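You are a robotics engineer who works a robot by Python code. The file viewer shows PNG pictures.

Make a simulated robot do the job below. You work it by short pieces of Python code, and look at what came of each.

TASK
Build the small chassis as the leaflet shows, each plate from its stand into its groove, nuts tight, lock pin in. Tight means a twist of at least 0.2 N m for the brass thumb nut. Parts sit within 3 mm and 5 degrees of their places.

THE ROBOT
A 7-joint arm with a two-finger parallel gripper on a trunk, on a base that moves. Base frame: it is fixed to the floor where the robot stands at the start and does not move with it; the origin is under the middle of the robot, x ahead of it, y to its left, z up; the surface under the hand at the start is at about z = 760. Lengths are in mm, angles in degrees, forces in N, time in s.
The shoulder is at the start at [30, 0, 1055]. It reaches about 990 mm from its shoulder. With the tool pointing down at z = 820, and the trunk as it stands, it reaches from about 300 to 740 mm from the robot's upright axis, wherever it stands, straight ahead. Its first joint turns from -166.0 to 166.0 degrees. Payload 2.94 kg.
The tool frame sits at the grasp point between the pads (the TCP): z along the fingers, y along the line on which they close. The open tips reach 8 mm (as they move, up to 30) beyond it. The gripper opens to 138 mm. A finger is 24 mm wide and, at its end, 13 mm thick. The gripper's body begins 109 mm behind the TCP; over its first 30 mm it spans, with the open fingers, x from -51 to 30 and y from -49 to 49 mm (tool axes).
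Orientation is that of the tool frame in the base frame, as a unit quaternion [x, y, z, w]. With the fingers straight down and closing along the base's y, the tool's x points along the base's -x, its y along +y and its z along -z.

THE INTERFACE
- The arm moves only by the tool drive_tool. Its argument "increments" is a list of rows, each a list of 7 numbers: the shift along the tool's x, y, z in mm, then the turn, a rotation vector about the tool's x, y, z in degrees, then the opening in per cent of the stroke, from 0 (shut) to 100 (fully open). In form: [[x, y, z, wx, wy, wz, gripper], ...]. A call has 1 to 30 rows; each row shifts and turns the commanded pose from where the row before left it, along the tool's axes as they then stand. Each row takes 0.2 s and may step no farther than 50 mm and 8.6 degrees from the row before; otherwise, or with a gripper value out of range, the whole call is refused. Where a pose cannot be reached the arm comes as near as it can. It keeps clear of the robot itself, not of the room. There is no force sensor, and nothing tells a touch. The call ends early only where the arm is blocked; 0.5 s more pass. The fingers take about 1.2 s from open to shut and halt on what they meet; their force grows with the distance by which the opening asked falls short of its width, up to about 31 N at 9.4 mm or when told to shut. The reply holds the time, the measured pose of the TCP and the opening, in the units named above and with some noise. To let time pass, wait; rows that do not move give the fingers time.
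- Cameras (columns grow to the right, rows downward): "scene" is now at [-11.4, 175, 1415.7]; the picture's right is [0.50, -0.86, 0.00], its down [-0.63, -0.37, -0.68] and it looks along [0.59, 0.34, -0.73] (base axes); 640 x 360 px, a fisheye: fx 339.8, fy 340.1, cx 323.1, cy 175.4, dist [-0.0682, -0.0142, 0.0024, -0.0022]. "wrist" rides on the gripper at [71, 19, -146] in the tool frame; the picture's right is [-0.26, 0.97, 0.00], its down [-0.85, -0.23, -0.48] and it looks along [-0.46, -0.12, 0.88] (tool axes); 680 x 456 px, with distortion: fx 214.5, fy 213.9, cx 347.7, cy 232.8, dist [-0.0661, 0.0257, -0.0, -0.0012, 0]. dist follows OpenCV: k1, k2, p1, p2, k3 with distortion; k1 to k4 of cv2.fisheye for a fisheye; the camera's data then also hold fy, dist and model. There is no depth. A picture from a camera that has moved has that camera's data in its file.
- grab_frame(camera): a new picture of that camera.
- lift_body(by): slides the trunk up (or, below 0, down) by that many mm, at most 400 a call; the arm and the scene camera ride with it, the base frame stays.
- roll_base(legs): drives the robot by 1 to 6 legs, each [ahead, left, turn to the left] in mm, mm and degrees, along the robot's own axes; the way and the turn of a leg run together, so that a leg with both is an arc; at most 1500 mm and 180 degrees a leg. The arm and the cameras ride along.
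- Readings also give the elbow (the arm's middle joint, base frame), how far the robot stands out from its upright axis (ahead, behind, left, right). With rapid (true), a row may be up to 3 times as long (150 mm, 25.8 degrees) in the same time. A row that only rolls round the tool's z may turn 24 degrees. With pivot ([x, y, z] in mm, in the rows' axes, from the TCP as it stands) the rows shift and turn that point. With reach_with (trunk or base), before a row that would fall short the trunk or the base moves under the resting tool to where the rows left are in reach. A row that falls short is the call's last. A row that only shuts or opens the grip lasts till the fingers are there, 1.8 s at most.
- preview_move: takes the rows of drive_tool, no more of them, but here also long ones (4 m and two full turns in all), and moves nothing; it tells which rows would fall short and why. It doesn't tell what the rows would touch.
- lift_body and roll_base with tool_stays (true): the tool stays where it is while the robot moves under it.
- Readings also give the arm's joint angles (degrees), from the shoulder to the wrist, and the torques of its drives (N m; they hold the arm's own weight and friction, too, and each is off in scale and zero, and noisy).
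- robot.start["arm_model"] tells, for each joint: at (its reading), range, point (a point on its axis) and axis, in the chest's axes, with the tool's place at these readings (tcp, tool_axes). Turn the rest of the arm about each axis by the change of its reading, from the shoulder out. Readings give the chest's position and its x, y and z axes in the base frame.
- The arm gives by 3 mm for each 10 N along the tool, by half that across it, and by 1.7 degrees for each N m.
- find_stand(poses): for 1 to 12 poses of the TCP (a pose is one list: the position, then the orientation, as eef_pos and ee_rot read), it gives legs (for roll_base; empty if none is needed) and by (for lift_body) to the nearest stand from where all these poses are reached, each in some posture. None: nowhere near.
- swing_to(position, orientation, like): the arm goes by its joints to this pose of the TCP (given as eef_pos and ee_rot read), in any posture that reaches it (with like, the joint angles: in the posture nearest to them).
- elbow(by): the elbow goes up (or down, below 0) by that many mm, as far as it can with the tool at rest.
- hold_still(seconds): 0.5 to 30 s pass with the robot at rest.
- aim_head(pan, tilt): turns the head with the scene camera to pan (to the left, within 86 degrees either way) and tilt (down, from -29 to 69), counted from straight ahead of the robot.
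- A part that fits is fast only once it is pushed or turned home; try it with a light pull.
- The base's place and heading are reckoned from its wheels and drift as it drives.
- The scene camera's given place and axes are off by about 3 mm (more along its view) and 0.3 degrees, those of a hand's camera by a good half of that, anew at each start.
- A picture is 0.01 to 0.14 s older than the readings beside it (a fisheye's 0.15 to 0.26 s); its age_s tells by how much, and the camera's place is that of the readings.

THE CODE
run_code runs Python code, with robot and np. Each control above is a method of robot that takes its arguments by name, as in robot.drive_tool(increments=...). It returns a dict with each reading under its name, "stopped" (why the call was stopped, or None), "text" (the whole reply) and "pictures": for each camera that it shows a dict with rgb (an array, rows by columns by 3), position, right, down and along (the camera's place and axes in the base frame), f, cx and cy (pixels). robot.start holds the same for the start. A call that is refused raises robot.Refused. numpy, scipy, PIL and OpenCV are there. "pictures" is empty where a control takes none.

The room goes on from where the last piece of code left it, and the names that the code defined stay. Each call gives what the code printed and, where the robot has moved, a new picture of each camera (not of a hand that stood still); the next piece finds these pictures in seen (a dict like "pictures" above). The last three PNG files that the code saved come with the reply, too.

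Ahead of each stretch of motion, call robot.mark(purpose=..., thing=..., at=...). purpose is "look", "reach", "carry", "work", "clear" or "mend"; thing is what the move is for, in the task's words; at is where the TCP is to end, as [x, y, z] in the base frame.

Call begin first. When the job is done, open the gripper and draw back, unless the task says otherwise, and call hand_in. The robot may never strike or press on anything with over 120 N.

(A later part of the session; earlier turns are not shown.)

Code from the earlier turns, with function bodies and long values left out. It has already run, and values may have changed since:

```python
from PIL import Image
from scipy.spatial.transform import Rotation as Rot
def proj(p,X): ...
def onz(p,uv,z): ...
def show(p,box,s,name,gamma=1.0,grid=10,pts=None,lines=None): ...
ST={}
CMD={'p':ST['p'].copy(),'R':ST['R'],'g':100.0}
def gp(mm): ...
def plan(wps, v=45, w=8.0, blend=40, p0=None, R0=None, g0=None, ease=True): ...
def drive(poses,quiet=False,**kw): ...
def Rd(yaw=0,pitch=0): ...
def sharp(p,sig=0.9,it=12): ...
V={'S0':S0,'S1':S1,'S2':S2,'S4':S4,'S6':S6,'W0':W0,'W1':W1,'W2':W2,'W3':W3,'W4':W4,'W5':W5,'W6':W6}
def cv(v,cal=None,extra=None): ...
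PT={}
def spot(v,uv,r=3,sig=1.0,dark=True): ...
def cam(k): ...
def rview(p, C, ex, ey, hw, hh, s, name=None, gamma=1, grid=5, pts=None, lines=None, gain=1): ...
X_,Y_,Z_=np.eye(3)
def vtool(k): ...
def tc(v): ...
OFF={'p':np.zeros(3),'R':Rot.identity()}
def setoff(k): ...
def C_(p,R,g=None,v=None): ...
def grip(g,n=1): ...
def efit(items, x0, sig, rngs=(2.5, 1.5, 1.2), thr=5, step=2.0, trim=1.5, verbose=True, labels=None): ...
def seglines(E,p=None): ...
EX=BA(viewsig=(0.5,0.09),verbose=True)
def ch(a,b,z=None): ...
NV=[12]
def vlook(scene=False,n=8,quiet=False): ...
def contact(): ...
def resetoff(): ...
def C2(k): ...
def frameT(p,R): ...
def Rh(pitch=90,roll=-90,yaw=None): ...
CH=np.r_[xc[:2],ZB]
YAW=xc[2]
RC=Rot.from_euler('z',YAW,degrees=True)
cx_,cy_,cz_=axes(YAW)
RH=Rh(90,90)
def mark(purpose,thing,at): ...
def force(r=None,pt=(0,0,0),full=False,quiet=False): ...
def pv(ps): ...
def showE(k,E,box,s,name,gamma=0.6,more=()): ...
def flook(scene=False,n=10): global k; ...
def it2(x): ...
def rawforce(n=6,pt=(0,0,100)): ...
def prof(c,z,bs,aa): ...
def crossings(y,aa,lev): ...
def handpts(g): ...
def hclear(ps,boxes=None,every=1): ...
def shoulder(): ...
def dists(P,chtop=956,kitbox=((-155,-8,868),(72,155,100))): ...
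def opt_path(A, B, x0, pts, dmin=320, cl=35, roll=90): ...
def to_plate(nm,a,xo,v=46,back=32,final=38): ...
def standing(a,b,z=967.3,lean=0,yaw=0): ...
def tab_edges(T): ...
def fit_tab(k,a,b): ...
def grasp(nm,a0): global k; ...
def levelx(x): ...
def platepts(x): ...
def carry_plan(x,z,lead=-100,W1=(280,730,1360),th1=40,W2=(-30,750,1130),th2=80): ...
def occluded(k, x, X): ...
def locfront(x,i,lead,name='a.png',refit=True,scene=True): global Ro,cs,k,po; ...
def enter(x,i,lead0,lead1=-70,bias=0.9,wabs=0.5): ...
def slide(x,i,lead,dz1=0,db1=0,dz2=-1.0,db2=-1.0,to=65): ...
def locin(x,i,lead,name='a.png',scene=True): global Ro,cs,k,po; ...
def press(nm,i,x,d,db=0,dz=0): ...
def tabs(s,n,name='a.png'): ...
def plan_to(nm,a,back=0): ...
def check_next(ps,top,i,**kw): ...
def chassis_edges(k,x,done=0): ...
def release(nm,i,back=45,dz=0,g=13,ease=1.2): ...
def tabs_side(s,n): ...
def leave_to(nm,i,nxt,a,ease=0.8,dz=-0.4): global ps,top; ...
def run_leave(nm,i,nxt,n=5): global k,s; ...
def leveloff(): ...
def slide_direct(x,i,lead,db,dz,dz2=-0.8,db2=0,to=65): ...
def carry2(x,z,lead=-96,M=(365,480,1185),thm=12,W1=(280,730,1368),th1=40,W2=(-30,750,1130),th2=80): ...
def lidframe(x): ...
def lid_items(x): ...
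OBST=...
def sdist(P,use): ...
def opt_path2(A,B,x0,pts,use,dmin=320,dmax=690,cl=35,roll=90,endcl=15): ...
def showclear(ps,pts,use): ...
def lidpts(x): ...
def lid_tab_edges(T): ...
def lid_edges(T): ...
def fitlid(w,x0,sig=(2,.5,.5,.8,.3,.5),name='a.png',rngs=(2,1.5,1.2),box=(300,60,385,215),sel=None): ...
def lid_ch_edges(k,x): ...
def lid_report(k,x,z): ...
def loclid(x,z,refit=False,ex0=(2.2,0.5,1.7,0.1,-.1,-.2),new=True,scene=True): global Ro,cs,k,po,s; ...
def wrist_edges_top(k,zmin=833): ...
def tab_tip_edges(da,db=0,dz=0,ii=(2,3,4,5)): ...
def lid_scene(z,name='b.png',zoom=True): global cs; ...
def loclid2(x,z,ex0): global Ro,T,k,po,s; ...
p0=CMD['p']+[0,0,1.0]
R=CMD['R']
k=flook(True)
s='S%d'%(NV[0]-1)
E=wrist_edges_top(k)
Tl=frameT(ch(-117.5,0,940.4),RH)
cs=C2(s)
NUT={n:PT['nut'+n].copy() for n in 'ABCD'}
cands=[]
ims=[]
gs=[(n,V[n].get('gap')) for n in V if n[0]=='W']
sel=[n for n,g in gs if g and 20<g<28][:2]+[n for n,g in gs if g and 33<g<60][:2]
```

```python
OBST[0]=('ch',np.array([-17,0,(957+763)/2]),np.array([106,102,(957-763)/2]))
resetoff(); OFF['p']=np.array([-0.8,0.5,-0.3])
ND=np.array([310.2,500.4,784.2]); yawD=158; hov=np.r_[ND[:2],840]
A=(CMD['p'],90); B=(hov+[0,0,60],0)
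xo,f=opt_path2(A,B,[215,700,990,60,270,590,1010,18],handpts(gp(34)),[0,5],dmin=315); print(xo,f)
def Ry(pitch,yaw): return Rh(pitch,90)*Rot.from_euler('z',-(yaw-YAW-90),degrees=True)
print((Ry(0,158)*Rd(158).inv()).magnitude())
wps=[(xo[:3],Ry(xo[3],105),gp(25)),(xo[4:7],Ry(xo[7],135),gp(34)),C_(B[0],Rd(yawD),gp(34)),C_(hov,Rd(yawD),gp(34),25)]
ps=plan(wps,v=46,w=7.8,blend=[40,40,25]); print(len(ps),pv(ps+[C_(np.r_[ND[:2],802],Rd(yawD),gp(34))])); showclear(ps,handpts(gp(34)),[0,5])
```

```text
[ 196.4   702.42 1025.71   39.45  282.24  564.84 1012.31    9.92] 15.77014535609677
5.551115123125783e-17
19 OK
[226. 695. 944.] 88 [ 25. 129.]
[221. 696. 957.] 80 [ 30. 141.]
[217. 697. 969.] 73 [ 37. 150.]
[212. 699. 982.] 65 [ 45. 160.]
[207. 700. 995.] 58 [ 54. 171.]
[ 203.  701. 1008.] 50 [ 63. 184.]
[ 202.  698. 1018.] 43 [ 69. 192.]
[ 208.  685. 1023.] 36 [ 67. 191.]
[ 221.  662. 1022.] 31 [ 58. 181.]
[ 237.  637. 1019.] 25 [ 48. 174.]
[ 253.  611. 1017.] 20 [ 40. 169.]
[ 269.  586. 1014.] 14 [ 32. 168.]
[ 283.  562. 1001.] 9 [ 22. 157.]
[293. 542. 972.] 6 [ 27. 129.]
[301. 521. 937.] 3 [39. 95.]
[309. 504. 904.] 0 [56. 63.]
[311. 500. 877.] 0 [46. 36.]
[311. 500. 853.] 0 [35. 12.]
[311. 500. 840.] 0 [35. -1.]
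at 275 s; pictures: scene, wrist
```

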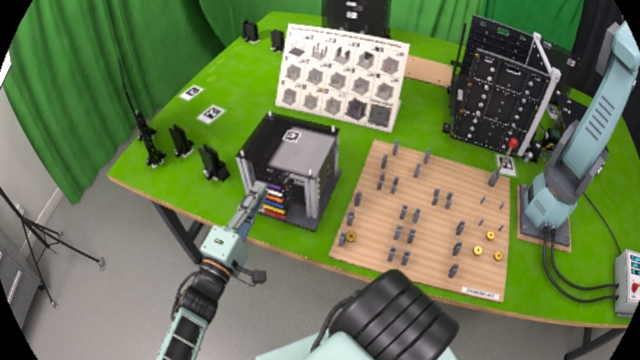

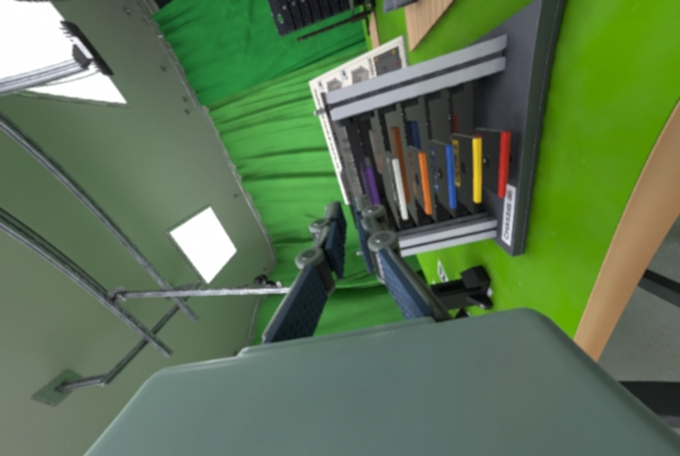

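```python
hov=np.r_[ND[:2],843]
wps=[(xo[:3],Ry(xo[3],105),gp(25)),(xo[4:7]+[0,-6,4],Ry(xo[7],135),gp(34)),C_(hov+[0,0,60],Rd(yawD),gp(34)),C_(hov,Rd(yawD),gp(34),25)]
ps=plan(wps,v=46,w=7.8,blend=[40,40,25]); assert pv(ps)=='OK'
mark('reach','thumb nut',np.r_[ND[:2],802]); drive(ps)
k=vlook(True); s='S%d'%(NV[0]-1)
def circ(C,r,a0=0,a1=360,n=16,R=None):
    t=np.radians(np.linspace(a0,a1,n+1)); P=np.c_[r*np.cos(t),r*np.sin(t),0*t]; P=np.asarray(C)+(P if R is None else R.apply(P)); return list(zip(P[:-1],P[1:]))
p,R=vtool(k)
fing=[[p+R.apply([x,sg*y,0])*[1,1,0]+[0,0,790-p[2]] for x,y in [(-12,17),(12,17),(12,30),(-12,30),(-12,17)]] for sg in (-1,1)]
showE(k,circ(ND,13),(290,130,420,260),8,'a.png',0.7)
rview(sharp(cam(k),.9,10),ND,X_,Y_,50,50,9,'b.png',0.7,10,lines=fing)
```

```text
t 279.8 p [310.25 500.25 842.5 ] dp [-0.75  0.35 -0.8 ] dR [-0.34  0.07 -0.34] gap 34.2 q [7.3, 32.8, -18.0, 134.5, 33.9, 16.9, -163.1] tq [0.37, -13.85, -1.47, -2.57, 0.07, -0.03, -0.08] chest [-10.6, 332.5, 1154.6]
loc W112 [0. 0. 0. 0. 0. 0.] {}
vis tool [309.14 498.44 841.96] off [-1.86 -1.46 -1.34] [-0.24  0.19 -0.26]
at 280 s; pictures: scene, wrist, a.png, b.png
```

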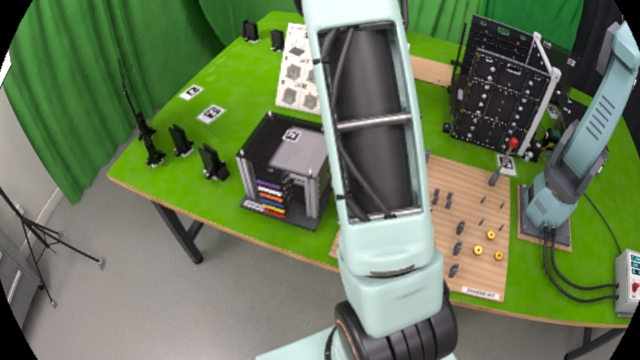

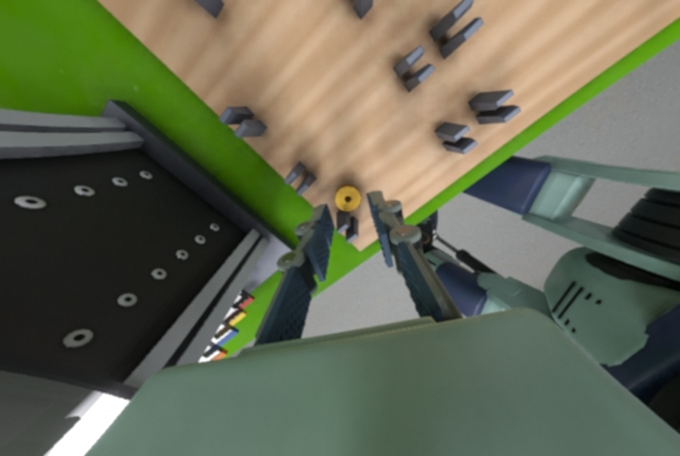

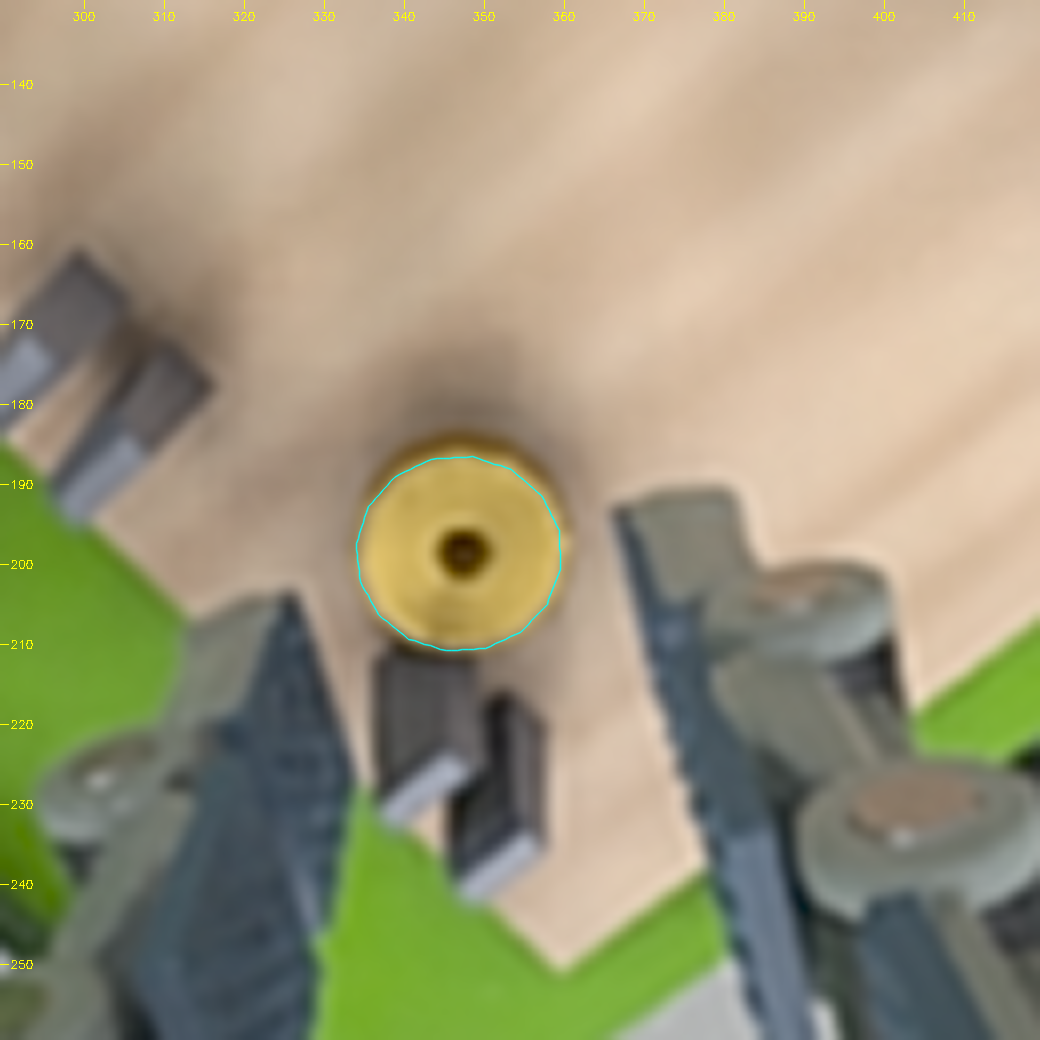

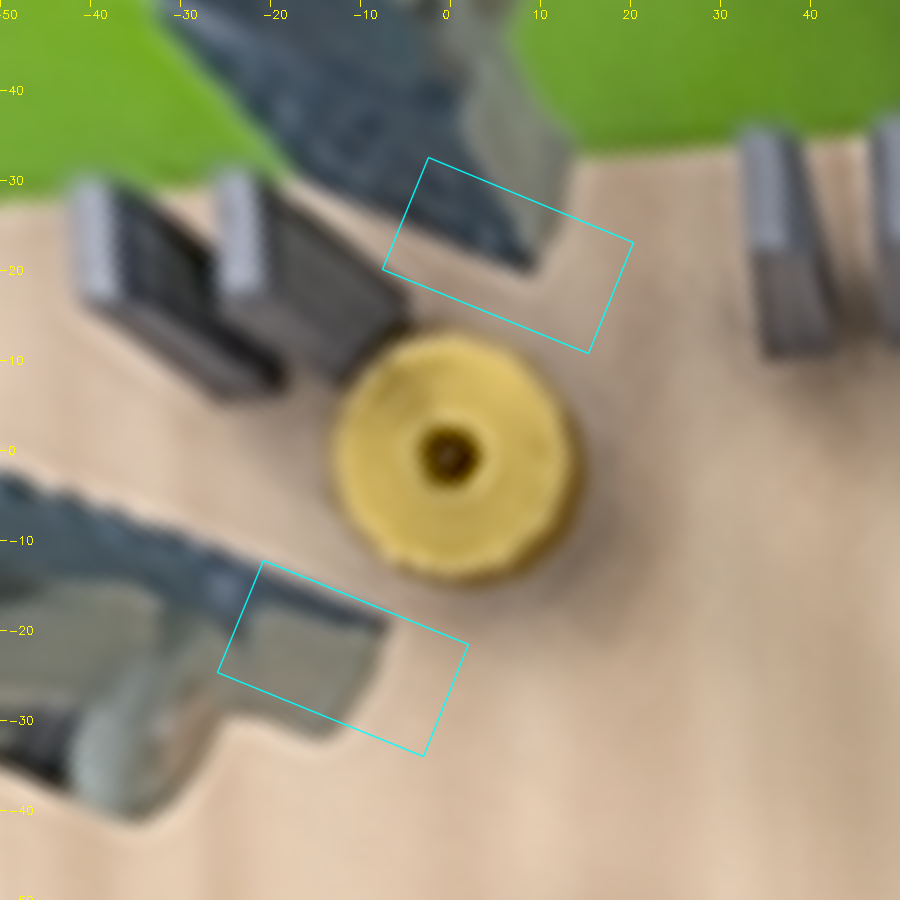

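```python
def nut_edges(c,C,R=None,r=13.0,h=10.0,skip=None):
    # silhouette of the head: near half of the top rim, far half of the lower rim (as seen from camera c)
    R=R or Rot.identity(); up=R.apply([0,0,1]); v=R.inv().apply(c['position']-C); az=np.degrees(np.arctan2(v[1],v[0]))
    far=circ(C,r,az+180-80,az+180+80,8,R); near=circ(C-h*up,r,az-80,az+80,8,R)
    return far+near
def fit_nut(k,C0):
    c=C2(k); x=efit(lambda x:[(c,A,B) for A,B in nut_edges(c,np.r_[x[:2],C0[2]],r=x[2])],np.r_[C0[:2],13],(3,3,0.3),rngs=(3,2,1.2),trim=0.3,step=1.5)
    h=onz(c,spot(V[k],proj(c,np.r_[x[:2],C0[2]]),r=3,sig=2.0),C0[2]-1); print('hole',h); return np.r_[x[:2],C0[2]]
NDf=fit_nut(k,ND)
Rg=Rd(149); tgt=np.r_[NDf[:2],802]
drive(plan([C_(np.r_[NDf[:2],830],Rd(151),gp(33),14),C_(tgt,Rg,gp(33),12)],blend=4)); contact(); force()
k=vlook(False); p,R=vtool(k)
show(sharp(V[k],.9,8),(290,150,420,280),8,'a.png',0.7,10,lines=[proj(cam(k),np.array(e)) for e in nut_edges(cam(k),NDf)])
```

```text
fit [309.11 500.93  12.13] +- [0.09 0.09 0.06]
  edge res [-0.1, -0.1, -0.1, 0.2, 0.4, 0.5, 0.2, -0.1, -0.9, -0.5, -0.1, 0.2, 0.3, 0.2, 0.1, -0.1]
hole [309.91 499.79 783.2 ]
t 281.2 p [311.6  503.23 802.6 ] dp [ 0.64  0.83 -0.74] dR [-0.1   0.27  0.16] gap 33.2 q [16.6, 38.8, -7.7, 133.2, 30.6, 9.5, -152.2] tq [0.48, -14.73, -1.18, -2.07, 0.08, -0.02, -0.08] chest [-10.7, 332.6, 1155.1]
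force on tool (chassis axes) [-0.4 -0.  -0.1] moment [-0.08 -0.09  0.01] dtq [ 0.39 -0.   -0.11 -0.25  0.12  0.05 -0.04]
loc W113 [0. 0. 0. 0. 0. 0.] {}
vis tool [308.84 500.96 803.56] off [-2.12 -1.43  0.21] [-0.17  0.25  0.05]
at 281 s; pictures: scene, wrist, a.png
```

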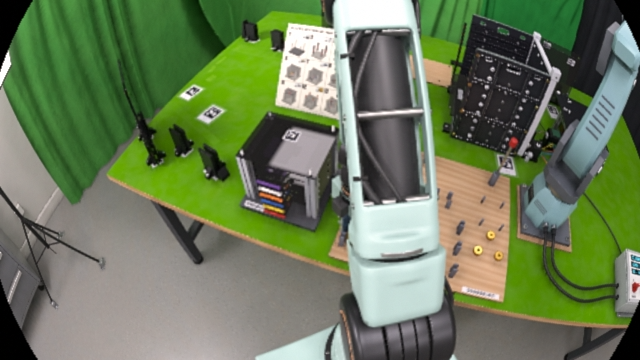

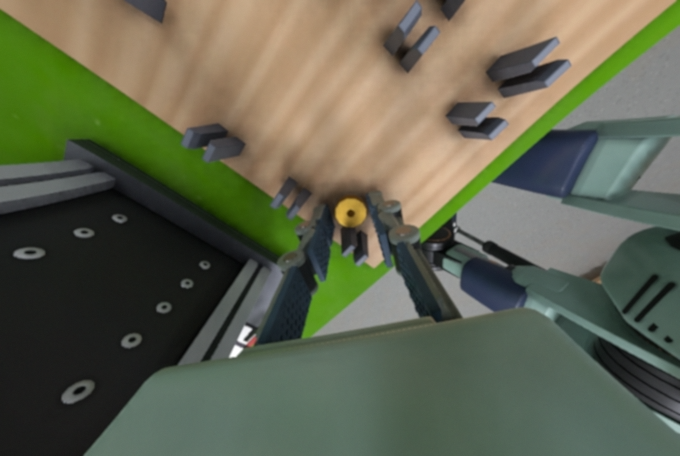

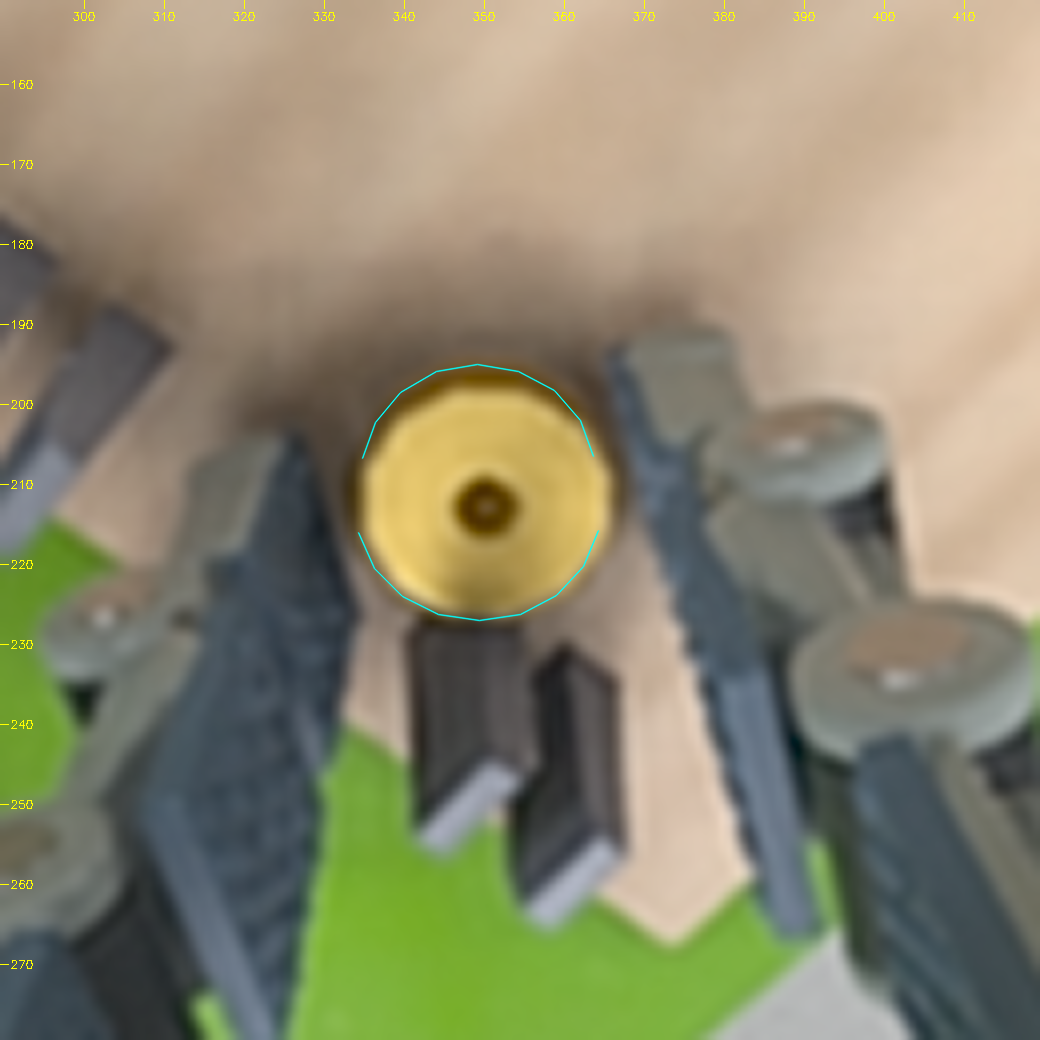

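```python
drive([(CMD['p']+[0,0,-1.0],CMD['R'],gp(28))],quiet=True); grip(0); contact(); force()
k=vlook(False,n=12); p,R=vtool(k)
def nut_inhand(k,zt,name='a.png'):
    t=tc(V[k]); uv0=proj(t,np.array([0,0,zt])); uv=spot(V[k],uv0,r=5,sig=2.2); h=onz(t,uv,zt+0.7)
    Rz=Rot.from_euler('x',180,degrees=True)
    rview(sharp(t,.9,10),np.array([0,0,zt]),Y_,X_,24,24,18,name,0.8,5,lines=[list(e) for e in nut_edges(t,np.r_[h[:2],zt],Rz)+circ(np.r_[h[:2],zt],3,n=12)+circ(np.r_[h[:2],zt],12,n=24)])
    print('hole in hand',h,uv); return np.r_[h[:2],zt]
zt=p[2]-784.2; print(zt,ST['p'][2]-784.2); xn=nut_inhand(k,zt)
```

```text
t 282.6 p [310.98 501.74 802.6 ] dp [ 0.01 -0.66  0.26] dR [-0.1   0.27  0.16] gap 25.3 q [16.8, 39.0, -7.4, 133.2, 30.7, 9.2, -152.3] tq [-0.06, -14.18, -1.19, -2.15, -0.01, 0.04, -0.03] chest [-10.7, 332.5, 1155.1]
force on tool (chassis axes) [-0.5 -0.4  1.1] moment [-0.01 -0.14  0.01] dtq [-0.15  0.57 -0.14 -0.36  0.03  0.11  0.01]
loc W114 [0. 0. 0. 0. 0. 0.] {}
vis tool [309.55 501.11 801.78] off [-1.42 -1.29 -0.56] [-0.09  0.31  0.1 ]
17.582457273429554 18.399999999999977
hole in hand [ 0.6   0.11 18.28] [349.48 213.57]
at 283 s; pictures: scene, wrist, a.png
```

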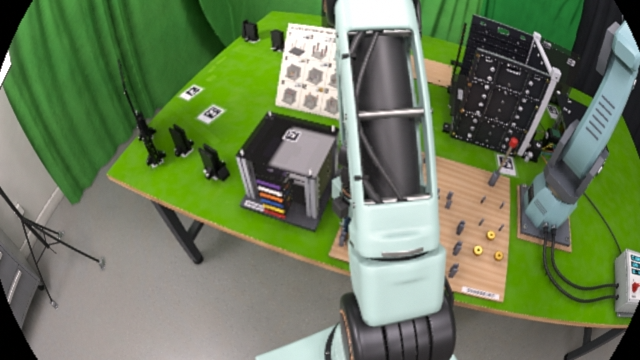

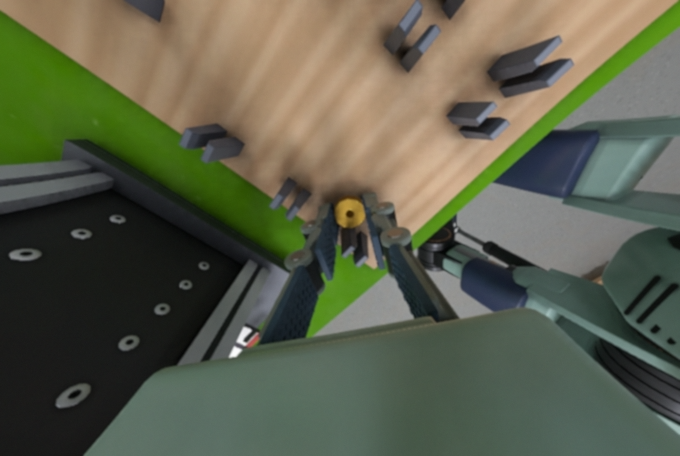

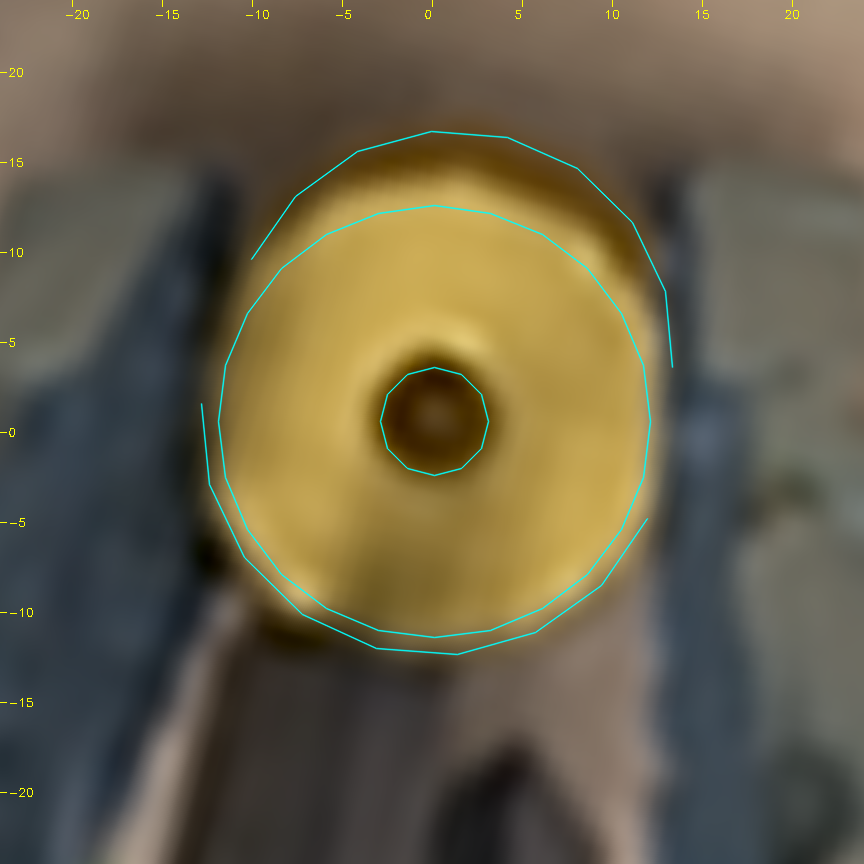

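```python
xn=np.array([0.9,0.1,18.0]); RODZ=954.7; NH=14.2
ROD={'FR':ch(-75,-88,RODZ),'FL':ch(-75,88,RODZ),'BR':ch(75,-88,RODZ),'BL':ch(75,88,RODZ)}
def nut_tool(xn,rod,h,R): return ROD[rod]+[0,0,h]-R.apply(np.r_[xn[:2],xn[2]+NH])
resetoff(); OFF['p']=np.array([-1,0,0]); Rn=Rd(175); pe=nut_tool(xn,'FR',47,Rn); p0=CMD['p'].copy()
wps=[(p0+[0,0,40],None,0,25),(np.r_[p0[:2]+[3,8],1000],Rd(160),0),C_(pe+[0,-10,6],Rn,0),C_(pe,Rn,0,20)]
ps=plan(wps,v=45,w=7,blend=[5,40,10]); print(len(ps),pv(ps)); showclear(ps,handpts(gp(26)),[0])
mark('carry','thumb nut',nut_tool(xn,'FR',0,Rn)); drive(ps); contact(); force()
k=vlook(True); s='S%d'%(NV[0]-1)
show(V[k],(0,0,680,340),2,'a.png',0.7,50,pts=proj(cam(k),np.array(list(ROD.values()))))
```

```text
10 OK
[311. 502. 814.] 0 [29.]
[311. 502. 836.] 0 [29.]
[312. 504. 871.] 0 [37.]
[312. 506. 911.] 0 [58.]
[313. 508. 951.] 0 [56.]
[315. 515. 988.] 0 [57.]
[ 320.  540. 1012.] 0 [44.]
code149:23: RuntimeWarning: invalid value encountered in arccos
  for p,R,g in ps: print(p.round(),round(np.degrees(np.arccos(-R.apply([0,0,1])[2]))),sdist(p+R.apply(pts),use).round())
Traceback (most recent call last):
  File "code168", line 6, in <module>
    ps=plan(wps,v=45,w=7,blend=[5,40,10]); print(len(ps),pv(ps)); showclear(ps,handpts(gp(26)),[0])
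                                                                  ~~~~~~~~~^^^^^^^^^^^^^^^^^^^^^^^^
  File "code149", line 23, in showclear
    for p,R,g in ps: print(p.round(),round(np.degrees(np.arccos(-R.apply([0,0,1])[2]))),sdist(p+R.apply(pts),use).round())
                                     ~~~~~^^^^^^^^^^^^^^^^^^^^^^^^^^^^^^^^^^^^^^^^^^^^^
ValueError: cannot convert float NaN to integer
at 283 s; pictures: scene, wrist
```

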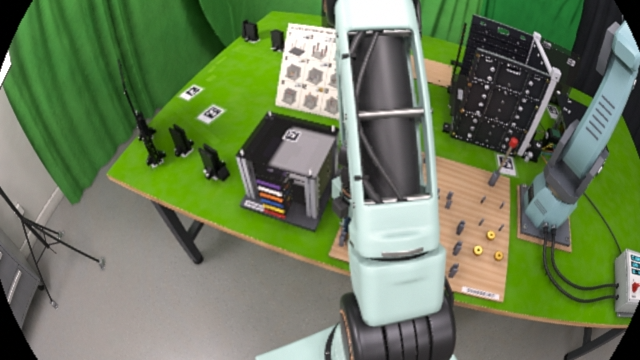

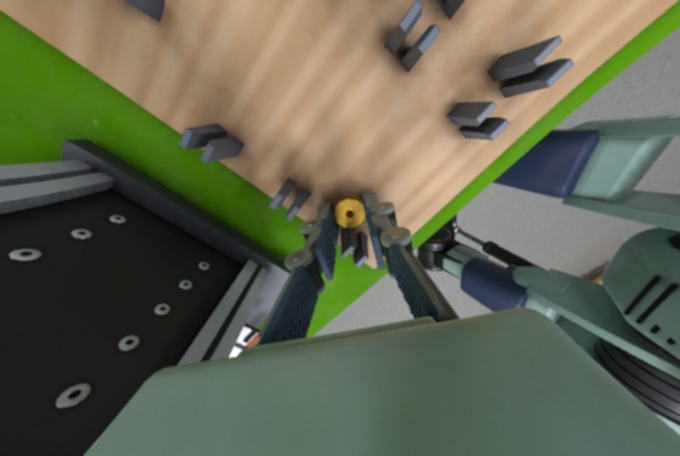

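```python
def showclear(ps,pts,use):
    print(' | '.join('%s %s'%(p.round().astype(int).tolist(),sdist(p+R.apply(pts),use).round().astype(int).tolist()) for p,R,g in ps))
showclear(ps,handpts(gp(26)),[0])
mark('carry','thumb nut',nut_tool(xn,'FR',0,Rn)); drive(ps); contact(); force()
k=vlook(True); s='S%d'%(NV[0]-1)
show(V[k],(0,0,680,340),2,'a.png',0.7,50,pts=proj(cam(k),np.array(list(ROD.values()))))
```

```text
[311, 502, 814] [29] | [311, 502, 836] [29] | [312, 504, 871] [37] | [312, 506, 911] [58] | [313, 508, 951] [56] | [315, 515, 988] [57] | [320, 540, 1012] [44] | [327, 576, 1027] [43] | [333, 609, 1038] [53] | [333, 617, 1034] [49]
t 285.1 p [ 333.16  617.66 1032.3 ] dp [-0.23  0.74 -1.6 ] dR [-0.12 -0.11 -0.27] gap 25.3 q [-5.6, 15.1, -18.5, 114.2, 5.9, 51.6, -140.8] tq [0.59, -12.67, -1.18, -6.99, 0.06, -0.06, -0.09] chest [-10.7, 332.5, 1155.1]
force on tool (chassis axes) [-0.3 -0.2 -0.7] moment [-0.08 -0.12 -0.02] dtq [ 0.5  -0.02  0.07 -0.39  0.13 -0.   -0.05]
loc W115 [ 0.29 -0.22 -0.16 -0.1  -0.05 -0.11] {'tag1': [0.0, -0.0]}
vis tool [ 332.01  617.67 1032.43] off [-1.38  0.74 -1.47] [-0.07  0.06 -0.23]
at 285 s; pictures: scene, wrist, a.png
```

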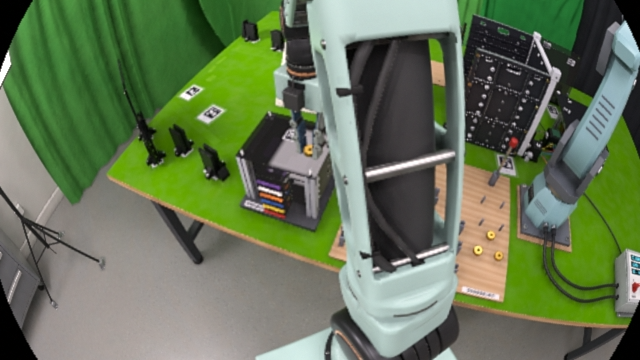

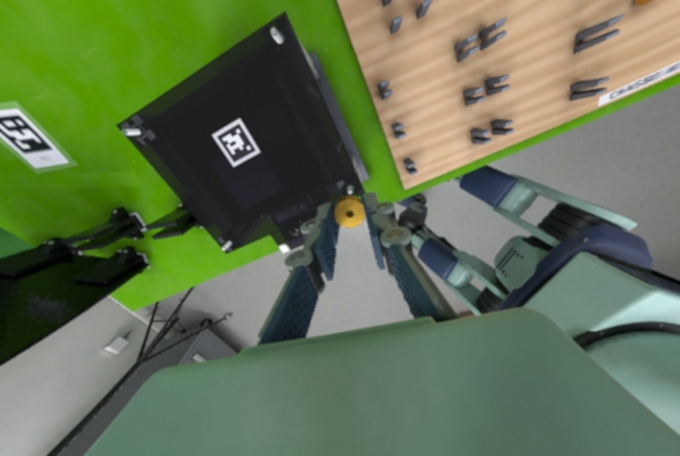

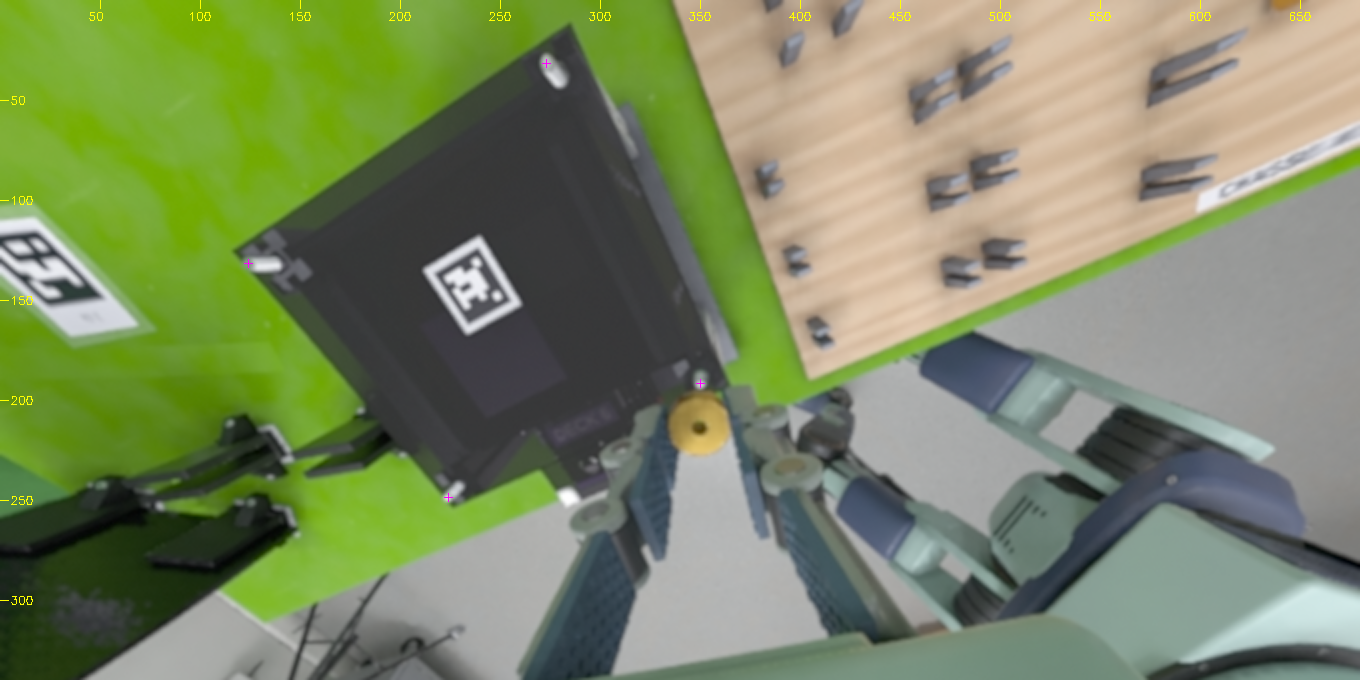

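```python
ZL=942.4
def lidT(m): return lambda a,b,z=ZL: ch(m[0]+a*np.cos(np.radians(m[2]))-b*np.sin(np.radians(m[2])),m[1]+a*np.sin(np.radians(m[2]))+b*np.cos(np.radians(m[2])),z)
def top_edges(c,m,rods=('FR','FL','BR','BL')):
    # m: lid da,db,yaw, marker a,b, white half, black half, lid half a, half b
    L=lidT(m); E=[]; o=RC.inv().apply(c['position']-CH)
    for h in (m[5],m[6]):
        for s_ in (-1,1): E+=[(L(m[3]+s_*h,m[4]-h+2),L(m[3]+s_*h,m[4]+h-2)),(L(m[3]-h+2,m[4]+s_*h),L(m[3]+h-2,m[4]+s_*h))]
    ha,hb=m[7],m[8]
    for s_ in (-1,1):
        z=ZL-4 if o[1]*s_>hb else ZL
        E+=[(L(a0,s_*hb,z),L(a0+38,s_*hb,z)) for a0 in (-58,-19,20)]
    z=ZL-4 if o[0]>ha else ZL; E+=[(L(ha,b0,z),L(ha,b0+45,z)) for b0 in (-70,-22,25)]
    z=ZL-4 if o[0]<-ha else ZL; E+=[(L(-ha,38,z),L(-ha,70,z)),(L(-ha,-70,z),L(-ha,-38,z))]
    for n in rods:
        X=ROD[n]; v=X-c['position']; t=np.cross(v,cz_); t/=np.linalg.norm(t)
        E+=[(X+s_*2.6*t-[0,0,1],X+s_*2.6*t-[0,0,11]) for s_ in (-1,1)]
    return E
def hidden(c,k,X):
    p,R=vtool(c); o=R.inv().apply(c['position']-p); d=R.inv().apply(X-c['position']); uv=proj(c,X)
    if not(4<uv[0]<675 and 4<uv[1]<300): return True
    Q=o+np.linspace(0.2,0.995,120)[:,None]*d; g=V[k]['gap']/2
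    return bool((((np.abs(Q[:,0])<16)&(np.abs(Q[:,1])<g+16)&(Q[:,2]>-10)&(Q[:,2]<33))|((np.abs(Q[:,0])<18)&(np.abs(Q[:,1])<g+26)&(Q[:,2]>-110)&(Q[:,2]<=0))).any())
def topsel(k,m,rods):
    c=cam(k); return [i for i,(A,B) in enumerate(top_edges(c,m,rods)) if not any(hidden(c,k,A+t*(B-A)) for t in (0,.5,1))]
mL=np.array([0,0,0,19,0,17.5,13.5,87.5,101.3]); rods=('FR','FL','BR','BL'); V[k].setdefault('cache',{})
sel=topsel(k,mL,rods); print(sel)
def itT(x):
    c=cv(V[k],None,x[:6]); E=top_edges(c,x[6:],rods); return [(c,)+E[i] for i in sel]
x=efit(itT,np.r_[EX[k],mL],[1,1,1,.15,.15,.15,1.5,1.5,.5,3,3,1.5,1.5,.6,.4],rngs=(3,2,1.5,1.2),trim=0.5)
EX[k]=x[:6]; mL=x[6:]; kN0=k; c=cam(k)
show(sharp(V[k],.9,8),(100,0,400,270),4,'a.png',0.6,20,lines=seglines(itT(x)))
ims=[]
for n in rods:
    v=ROD[n]-c['position']; ex=np.cross(v,cz_); ex/=np.linalg.norm(ex); ey=np.cross(ex,v); ey/=np.linalg.norm(ey)
    ims.append(rview(sharp(c,.9,12),ROD[n],ex,ey,12,12,16,None,0.8,5,pts=[ROD[n],ROD[n]-[0,0,12.3]],lines=[list(e) for e in circ(ROD[n],2.5,n=12)]))
Image.fromarray(np.hstack(ims)).save('b.png')
```

```text
[0, 1, 2, 3, 4, 5, 6, 7, 8, 9, 10, 11, 12, 13, 14, 15, 16, 17, 21, 22, 23, 24, 25, 26]
fit [  0.45  -0.18  -0.49  -0.13  -0.12  -0.08   0.16  -0.45  -0.19  19.87   0.1   18.62  14.21  86.73 101.72] +- [0.6  0.46 0.67 0.1  0.11 0.12 0.3  0.37 0.14 0.11 0.11 0.07 0.06 0.23 0.28]
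  edge res [-0.1, -0.1, 0.1, 0.1, 0.0, 0.0, -0.0, -0.0, -0.1, 0.1, -0.1, 0.2, 0.0, 0.0, -0.0, 0.0, 0.0, -0.0, -0.1, 0.1, -0.8, 0.5, -0.8, 0.1]
at 285 s; pictures: a.png, b.png
```

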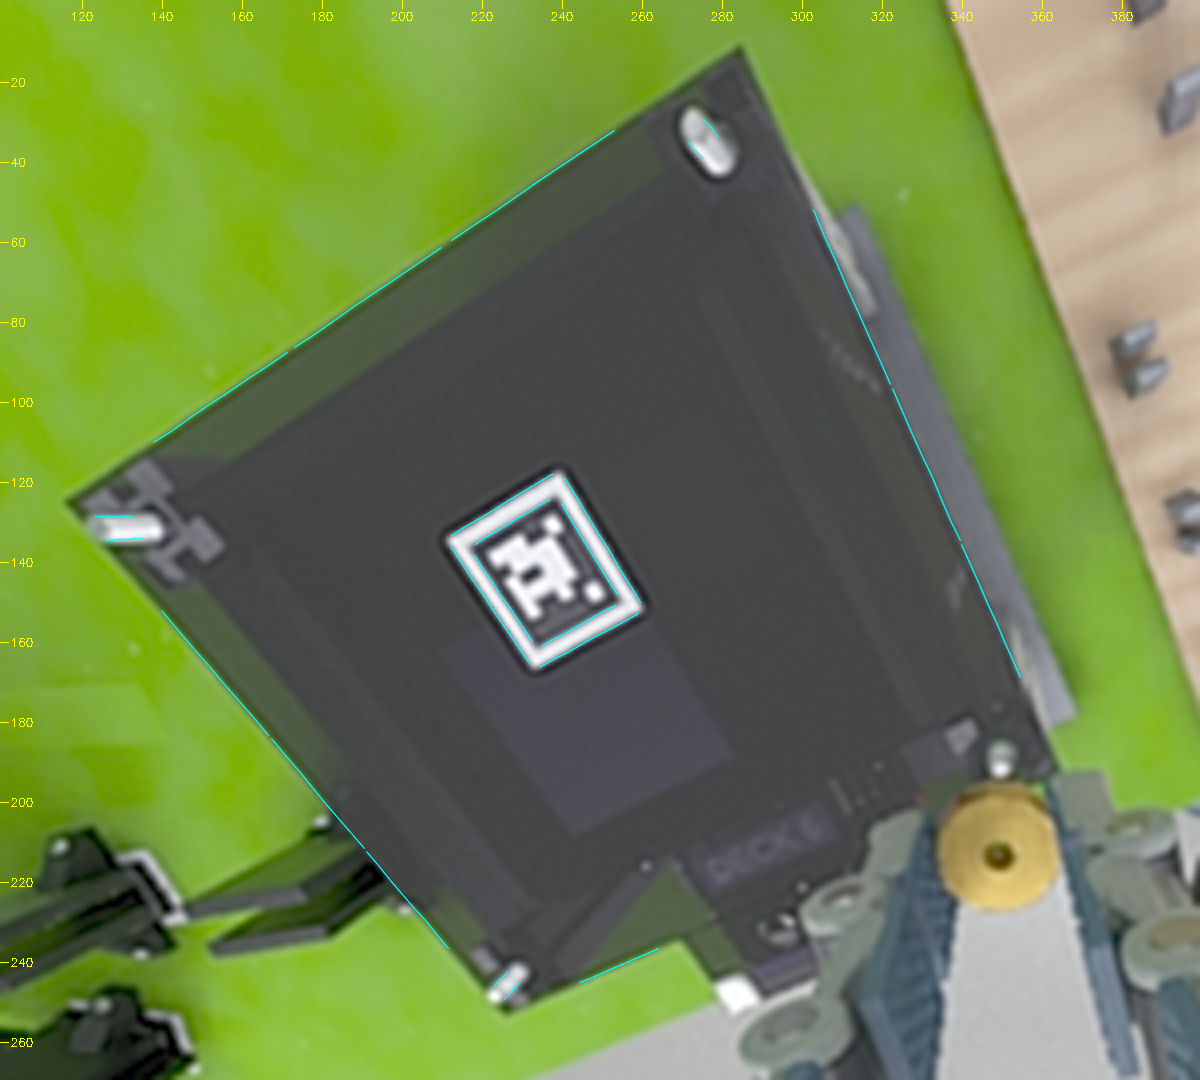

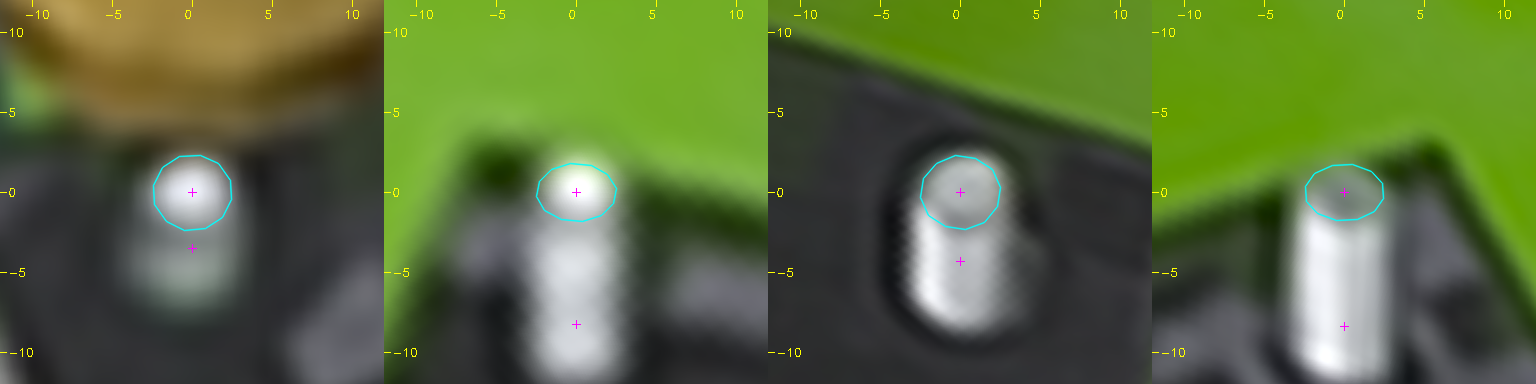

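```python
def loctop(k,ex0=None,rods=('FR','FL','BR','BL'),verbose=False,name='a.png'):
    V[k].setdefault('cache',{}); EX[k]=np.zeros(6) if ex0 is None else np.array(ex0,float); sel=topsel(k,mL,rods)
    def it_(e):
        c=cv(V[k],None,e); E=top_edges(c,mL,rods); return [(c,)+E[i] for i in sel]
    x0=EX[k].copy(); x=efit(it_,x0,[1.2,1.2,1.2,.15,.15,.15],rngs=(3,2,1.5,1.2),trim=0.5,verbose=verbose); EX[k]=x
    if name: show(sharp(V[k],.9,8),(0,0,680,320),2,name,0.6,50,lines=seglines(it_(x)))
    print('EX',x,len(sel)); return x
def nuterr(k,xn,rod):
    p,R=vtool(k); d=p+R.apply(np.r_[xn[:2],xn[2]+NH])-ROD[rod]; print('hub - rod tip',d,'tilt',R.apply([0,0,-1])[:2]*57.3); return d
setoff(k); nuterr(k,xn,'FR'); Rn=Rd(201)
drive(plan([C_(nut_tool(xn,'FR',3.5,Rn),Rn,0,12)],w=7)); force()
ex0=EX[k].copy(); k=flook(True); s='S%d'%(NV[0]-1); loctop(k,ex0,verbose=True); d=nuterr(k,xn,'FR'); xn2=nut_inhand(k,18.0,'b.png')
show(sharp(V[s],.9,10),(270,110,350,200),10,'c.png',0.7,10)
```

```text
vis tool [ 332.33  617.6  1032.01] off [-1.06  0.67 -1.89] [-0.1 -0.  -0.2]
hub - rod tip [-0.06  0.61 45.11] tilt [-0.   0.1]
t 286.5 p [334.22 615.34 992.1 ] dp [ 0.76 -0.5  -0.19] dR [-0.35  0.07 -0.21] gap 25.3 q [-2.1, 18.9, -15.3, 116.6, 6.7, 45.6, -168.0] tq [0.37, -13.5, -0.98, -6.5, 0.07, 0.1, -0.06] chest [-10.6, 332.5, 1154.7]
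force on tool (chassis axes) [ 0.3 -0.3 -1.4] moment [-0.   -0.11 -0.01] dtq [ 0.28 -0.05  0.3  -0.43  0.13  0.17 -0.02]
fit [-0.09  1.03 -1.61  0.04 -0.21 -0.01] +- [0.37 0.23 0.18 0.07 0.1  0.04]
  edge res [-0.3, 0.2, 0.4, -0.2, 0.1, -0.0, -0.2, 0.0, 0.0, 0.0, -0.1, -0.1, 0.0, 0.7, 0.1, 0.2]
EX [-0.09  1.03 -1.61  0.04 -0.21 -0.01] 16
hub - rod tip [ 1.17 -2.26  2.93] tilt [0.04 0.27]
hole in hand [ 0.39  0.06 18.7 ] [349.48 213.62]
at 287 s; pictures: scene, wrist, a.png, b.png, c.png
```

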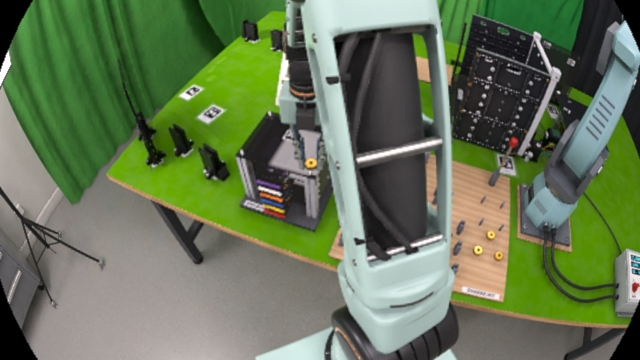

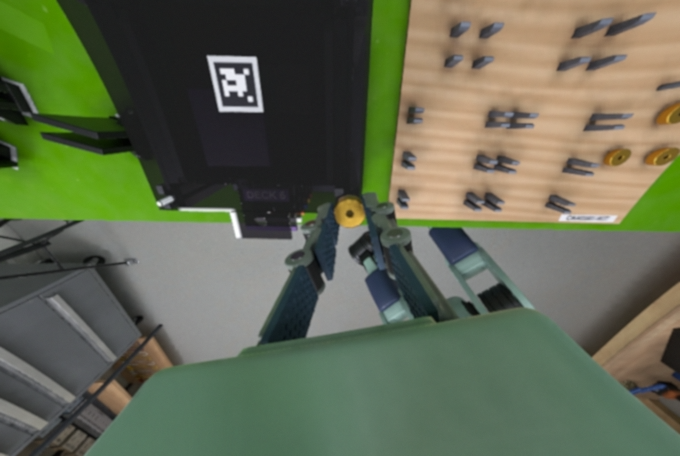

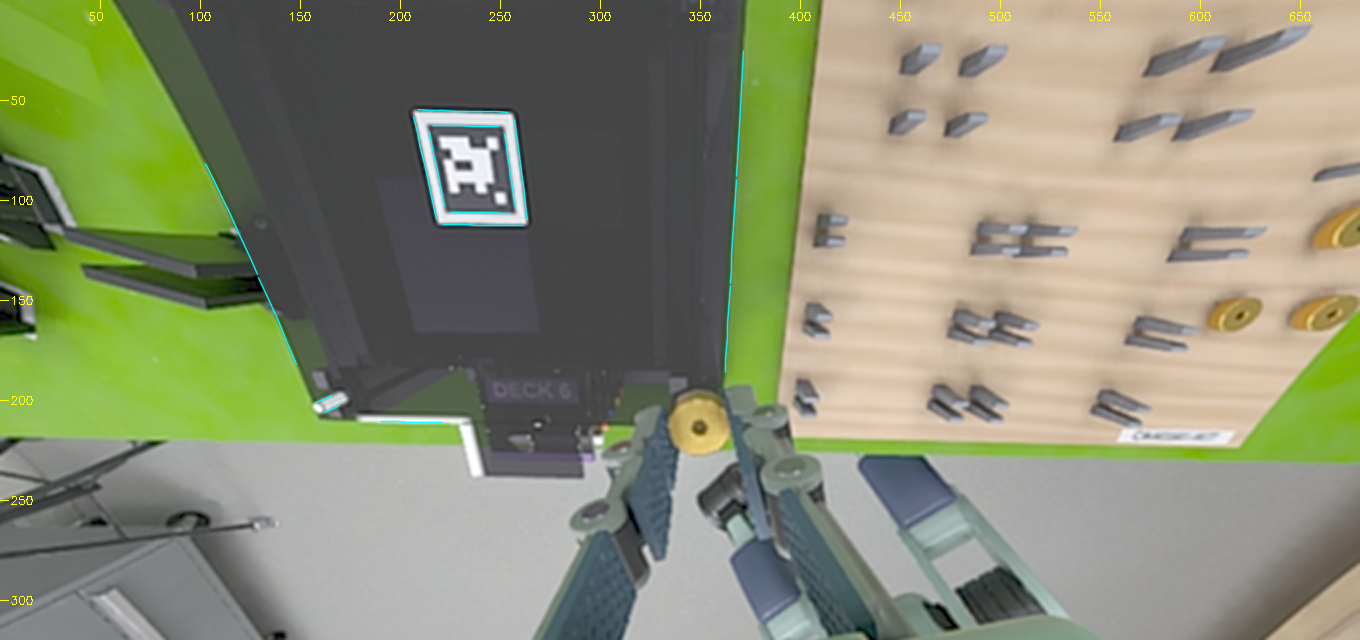

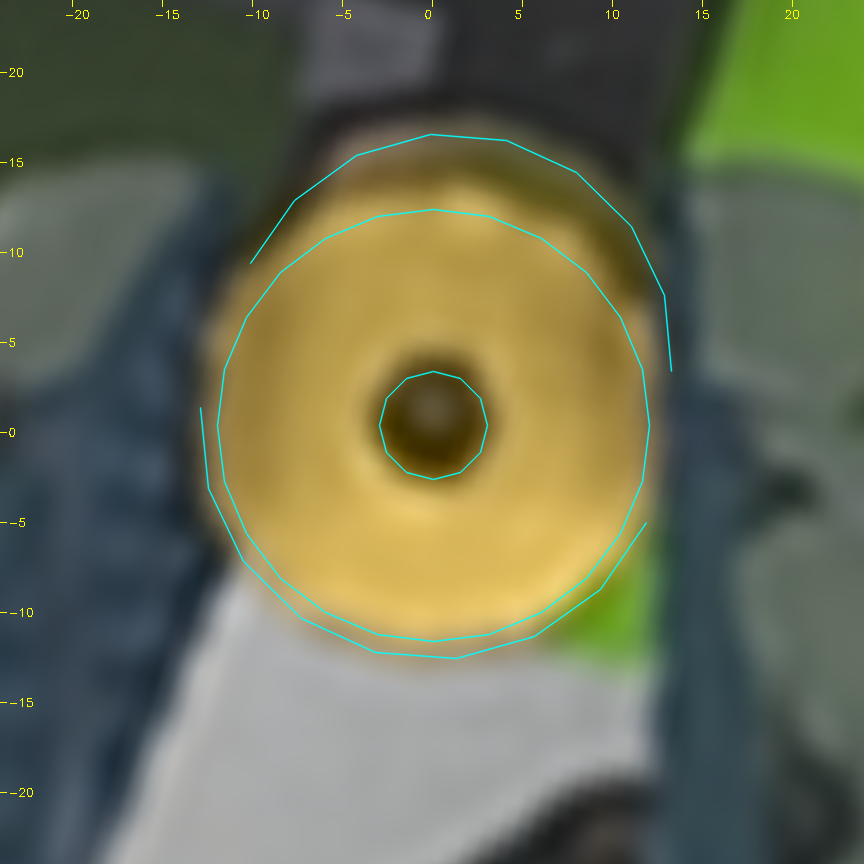

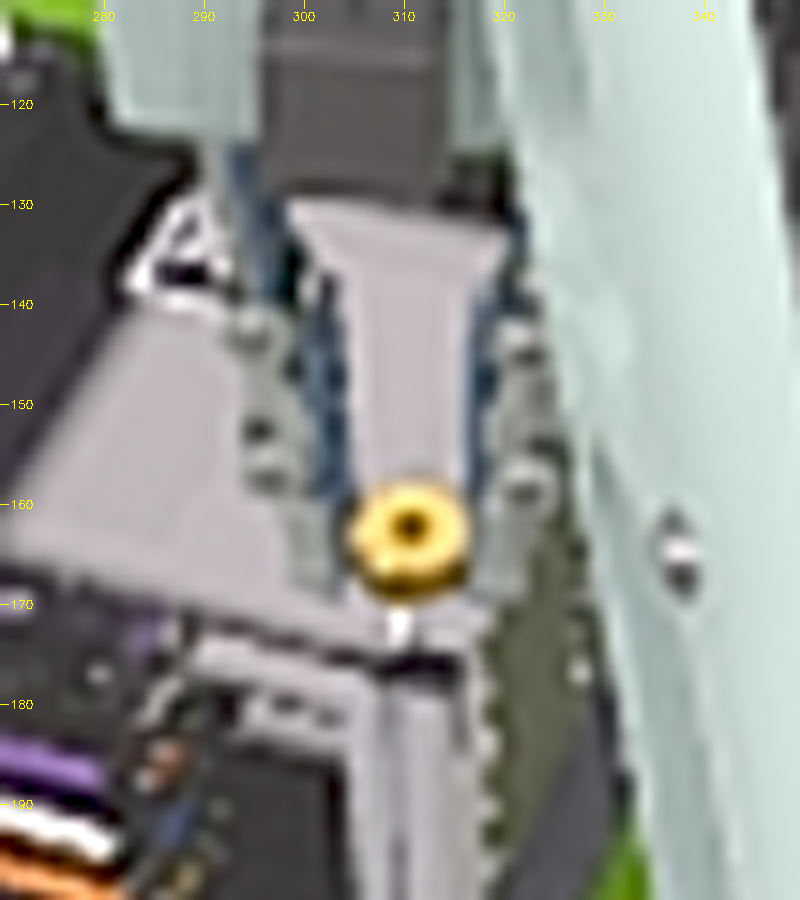

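```python
xn=np.array([0.7,0.1,18.0])
drive([(CMD['p']+[-0.8*d[0],-0.75*d[1],-0.8],CMD['R'],0)]); force()
ex0=EX[k].copy(); k=flook(True); s='S%d'%(NV[0]-1); loctop(k,ex0,name=None); d=nuterr(k,xn,'FR')
def scene_nut(s,k,xn,rod,name='c.png'):
    c=cam(s); p,R=vtool(k); top=p+R.apply(xn); v=ROD[rod]-c['position']; ex=np.cross(v,cz_); ex/=np.linalg.norm(ex)
    rview(sharp(c,.9,12),ROD[rod],ex,cz_,28,32,12,name,0.8,5,pts=[top],lines=[[ROD[rod],ROD[rod]-[0,0,12.3]]]+[list(e) for e in circ(top,13,n=20)])
scene_nut(s,k,xn,'FR')
```

```text
t 287.2 p [332.28 618.58 990.3 ] dp [-0.25  1.03 -1.19] dR [-0.35  0.07 -0.33] gap 25.3 q [-2.4, 19.1, -15.1, 116.5, 6.7, 45.4, -167.5] tq [0.53, -14.3, -1.18, -6.29, 0.0, 0.11, -0.09] chest [-10.6, 332.6, 1154.6]
force on tool (chassis axes) [ 0.5  0.4 -2. ] moment [-0.08 -0.05 -0.03] dtq [ 0.44 -0.79  0.1  -0.23  0.06  0.18 -0.05]
EX [-0.39 -0.05 -1.    0.11 -0.25 -0.03] 16
hub - rod tip [-0.27  0.53  1.59] tilt [0.   0.24]
at 287 s; pictures: scene, wrist, c.png
```

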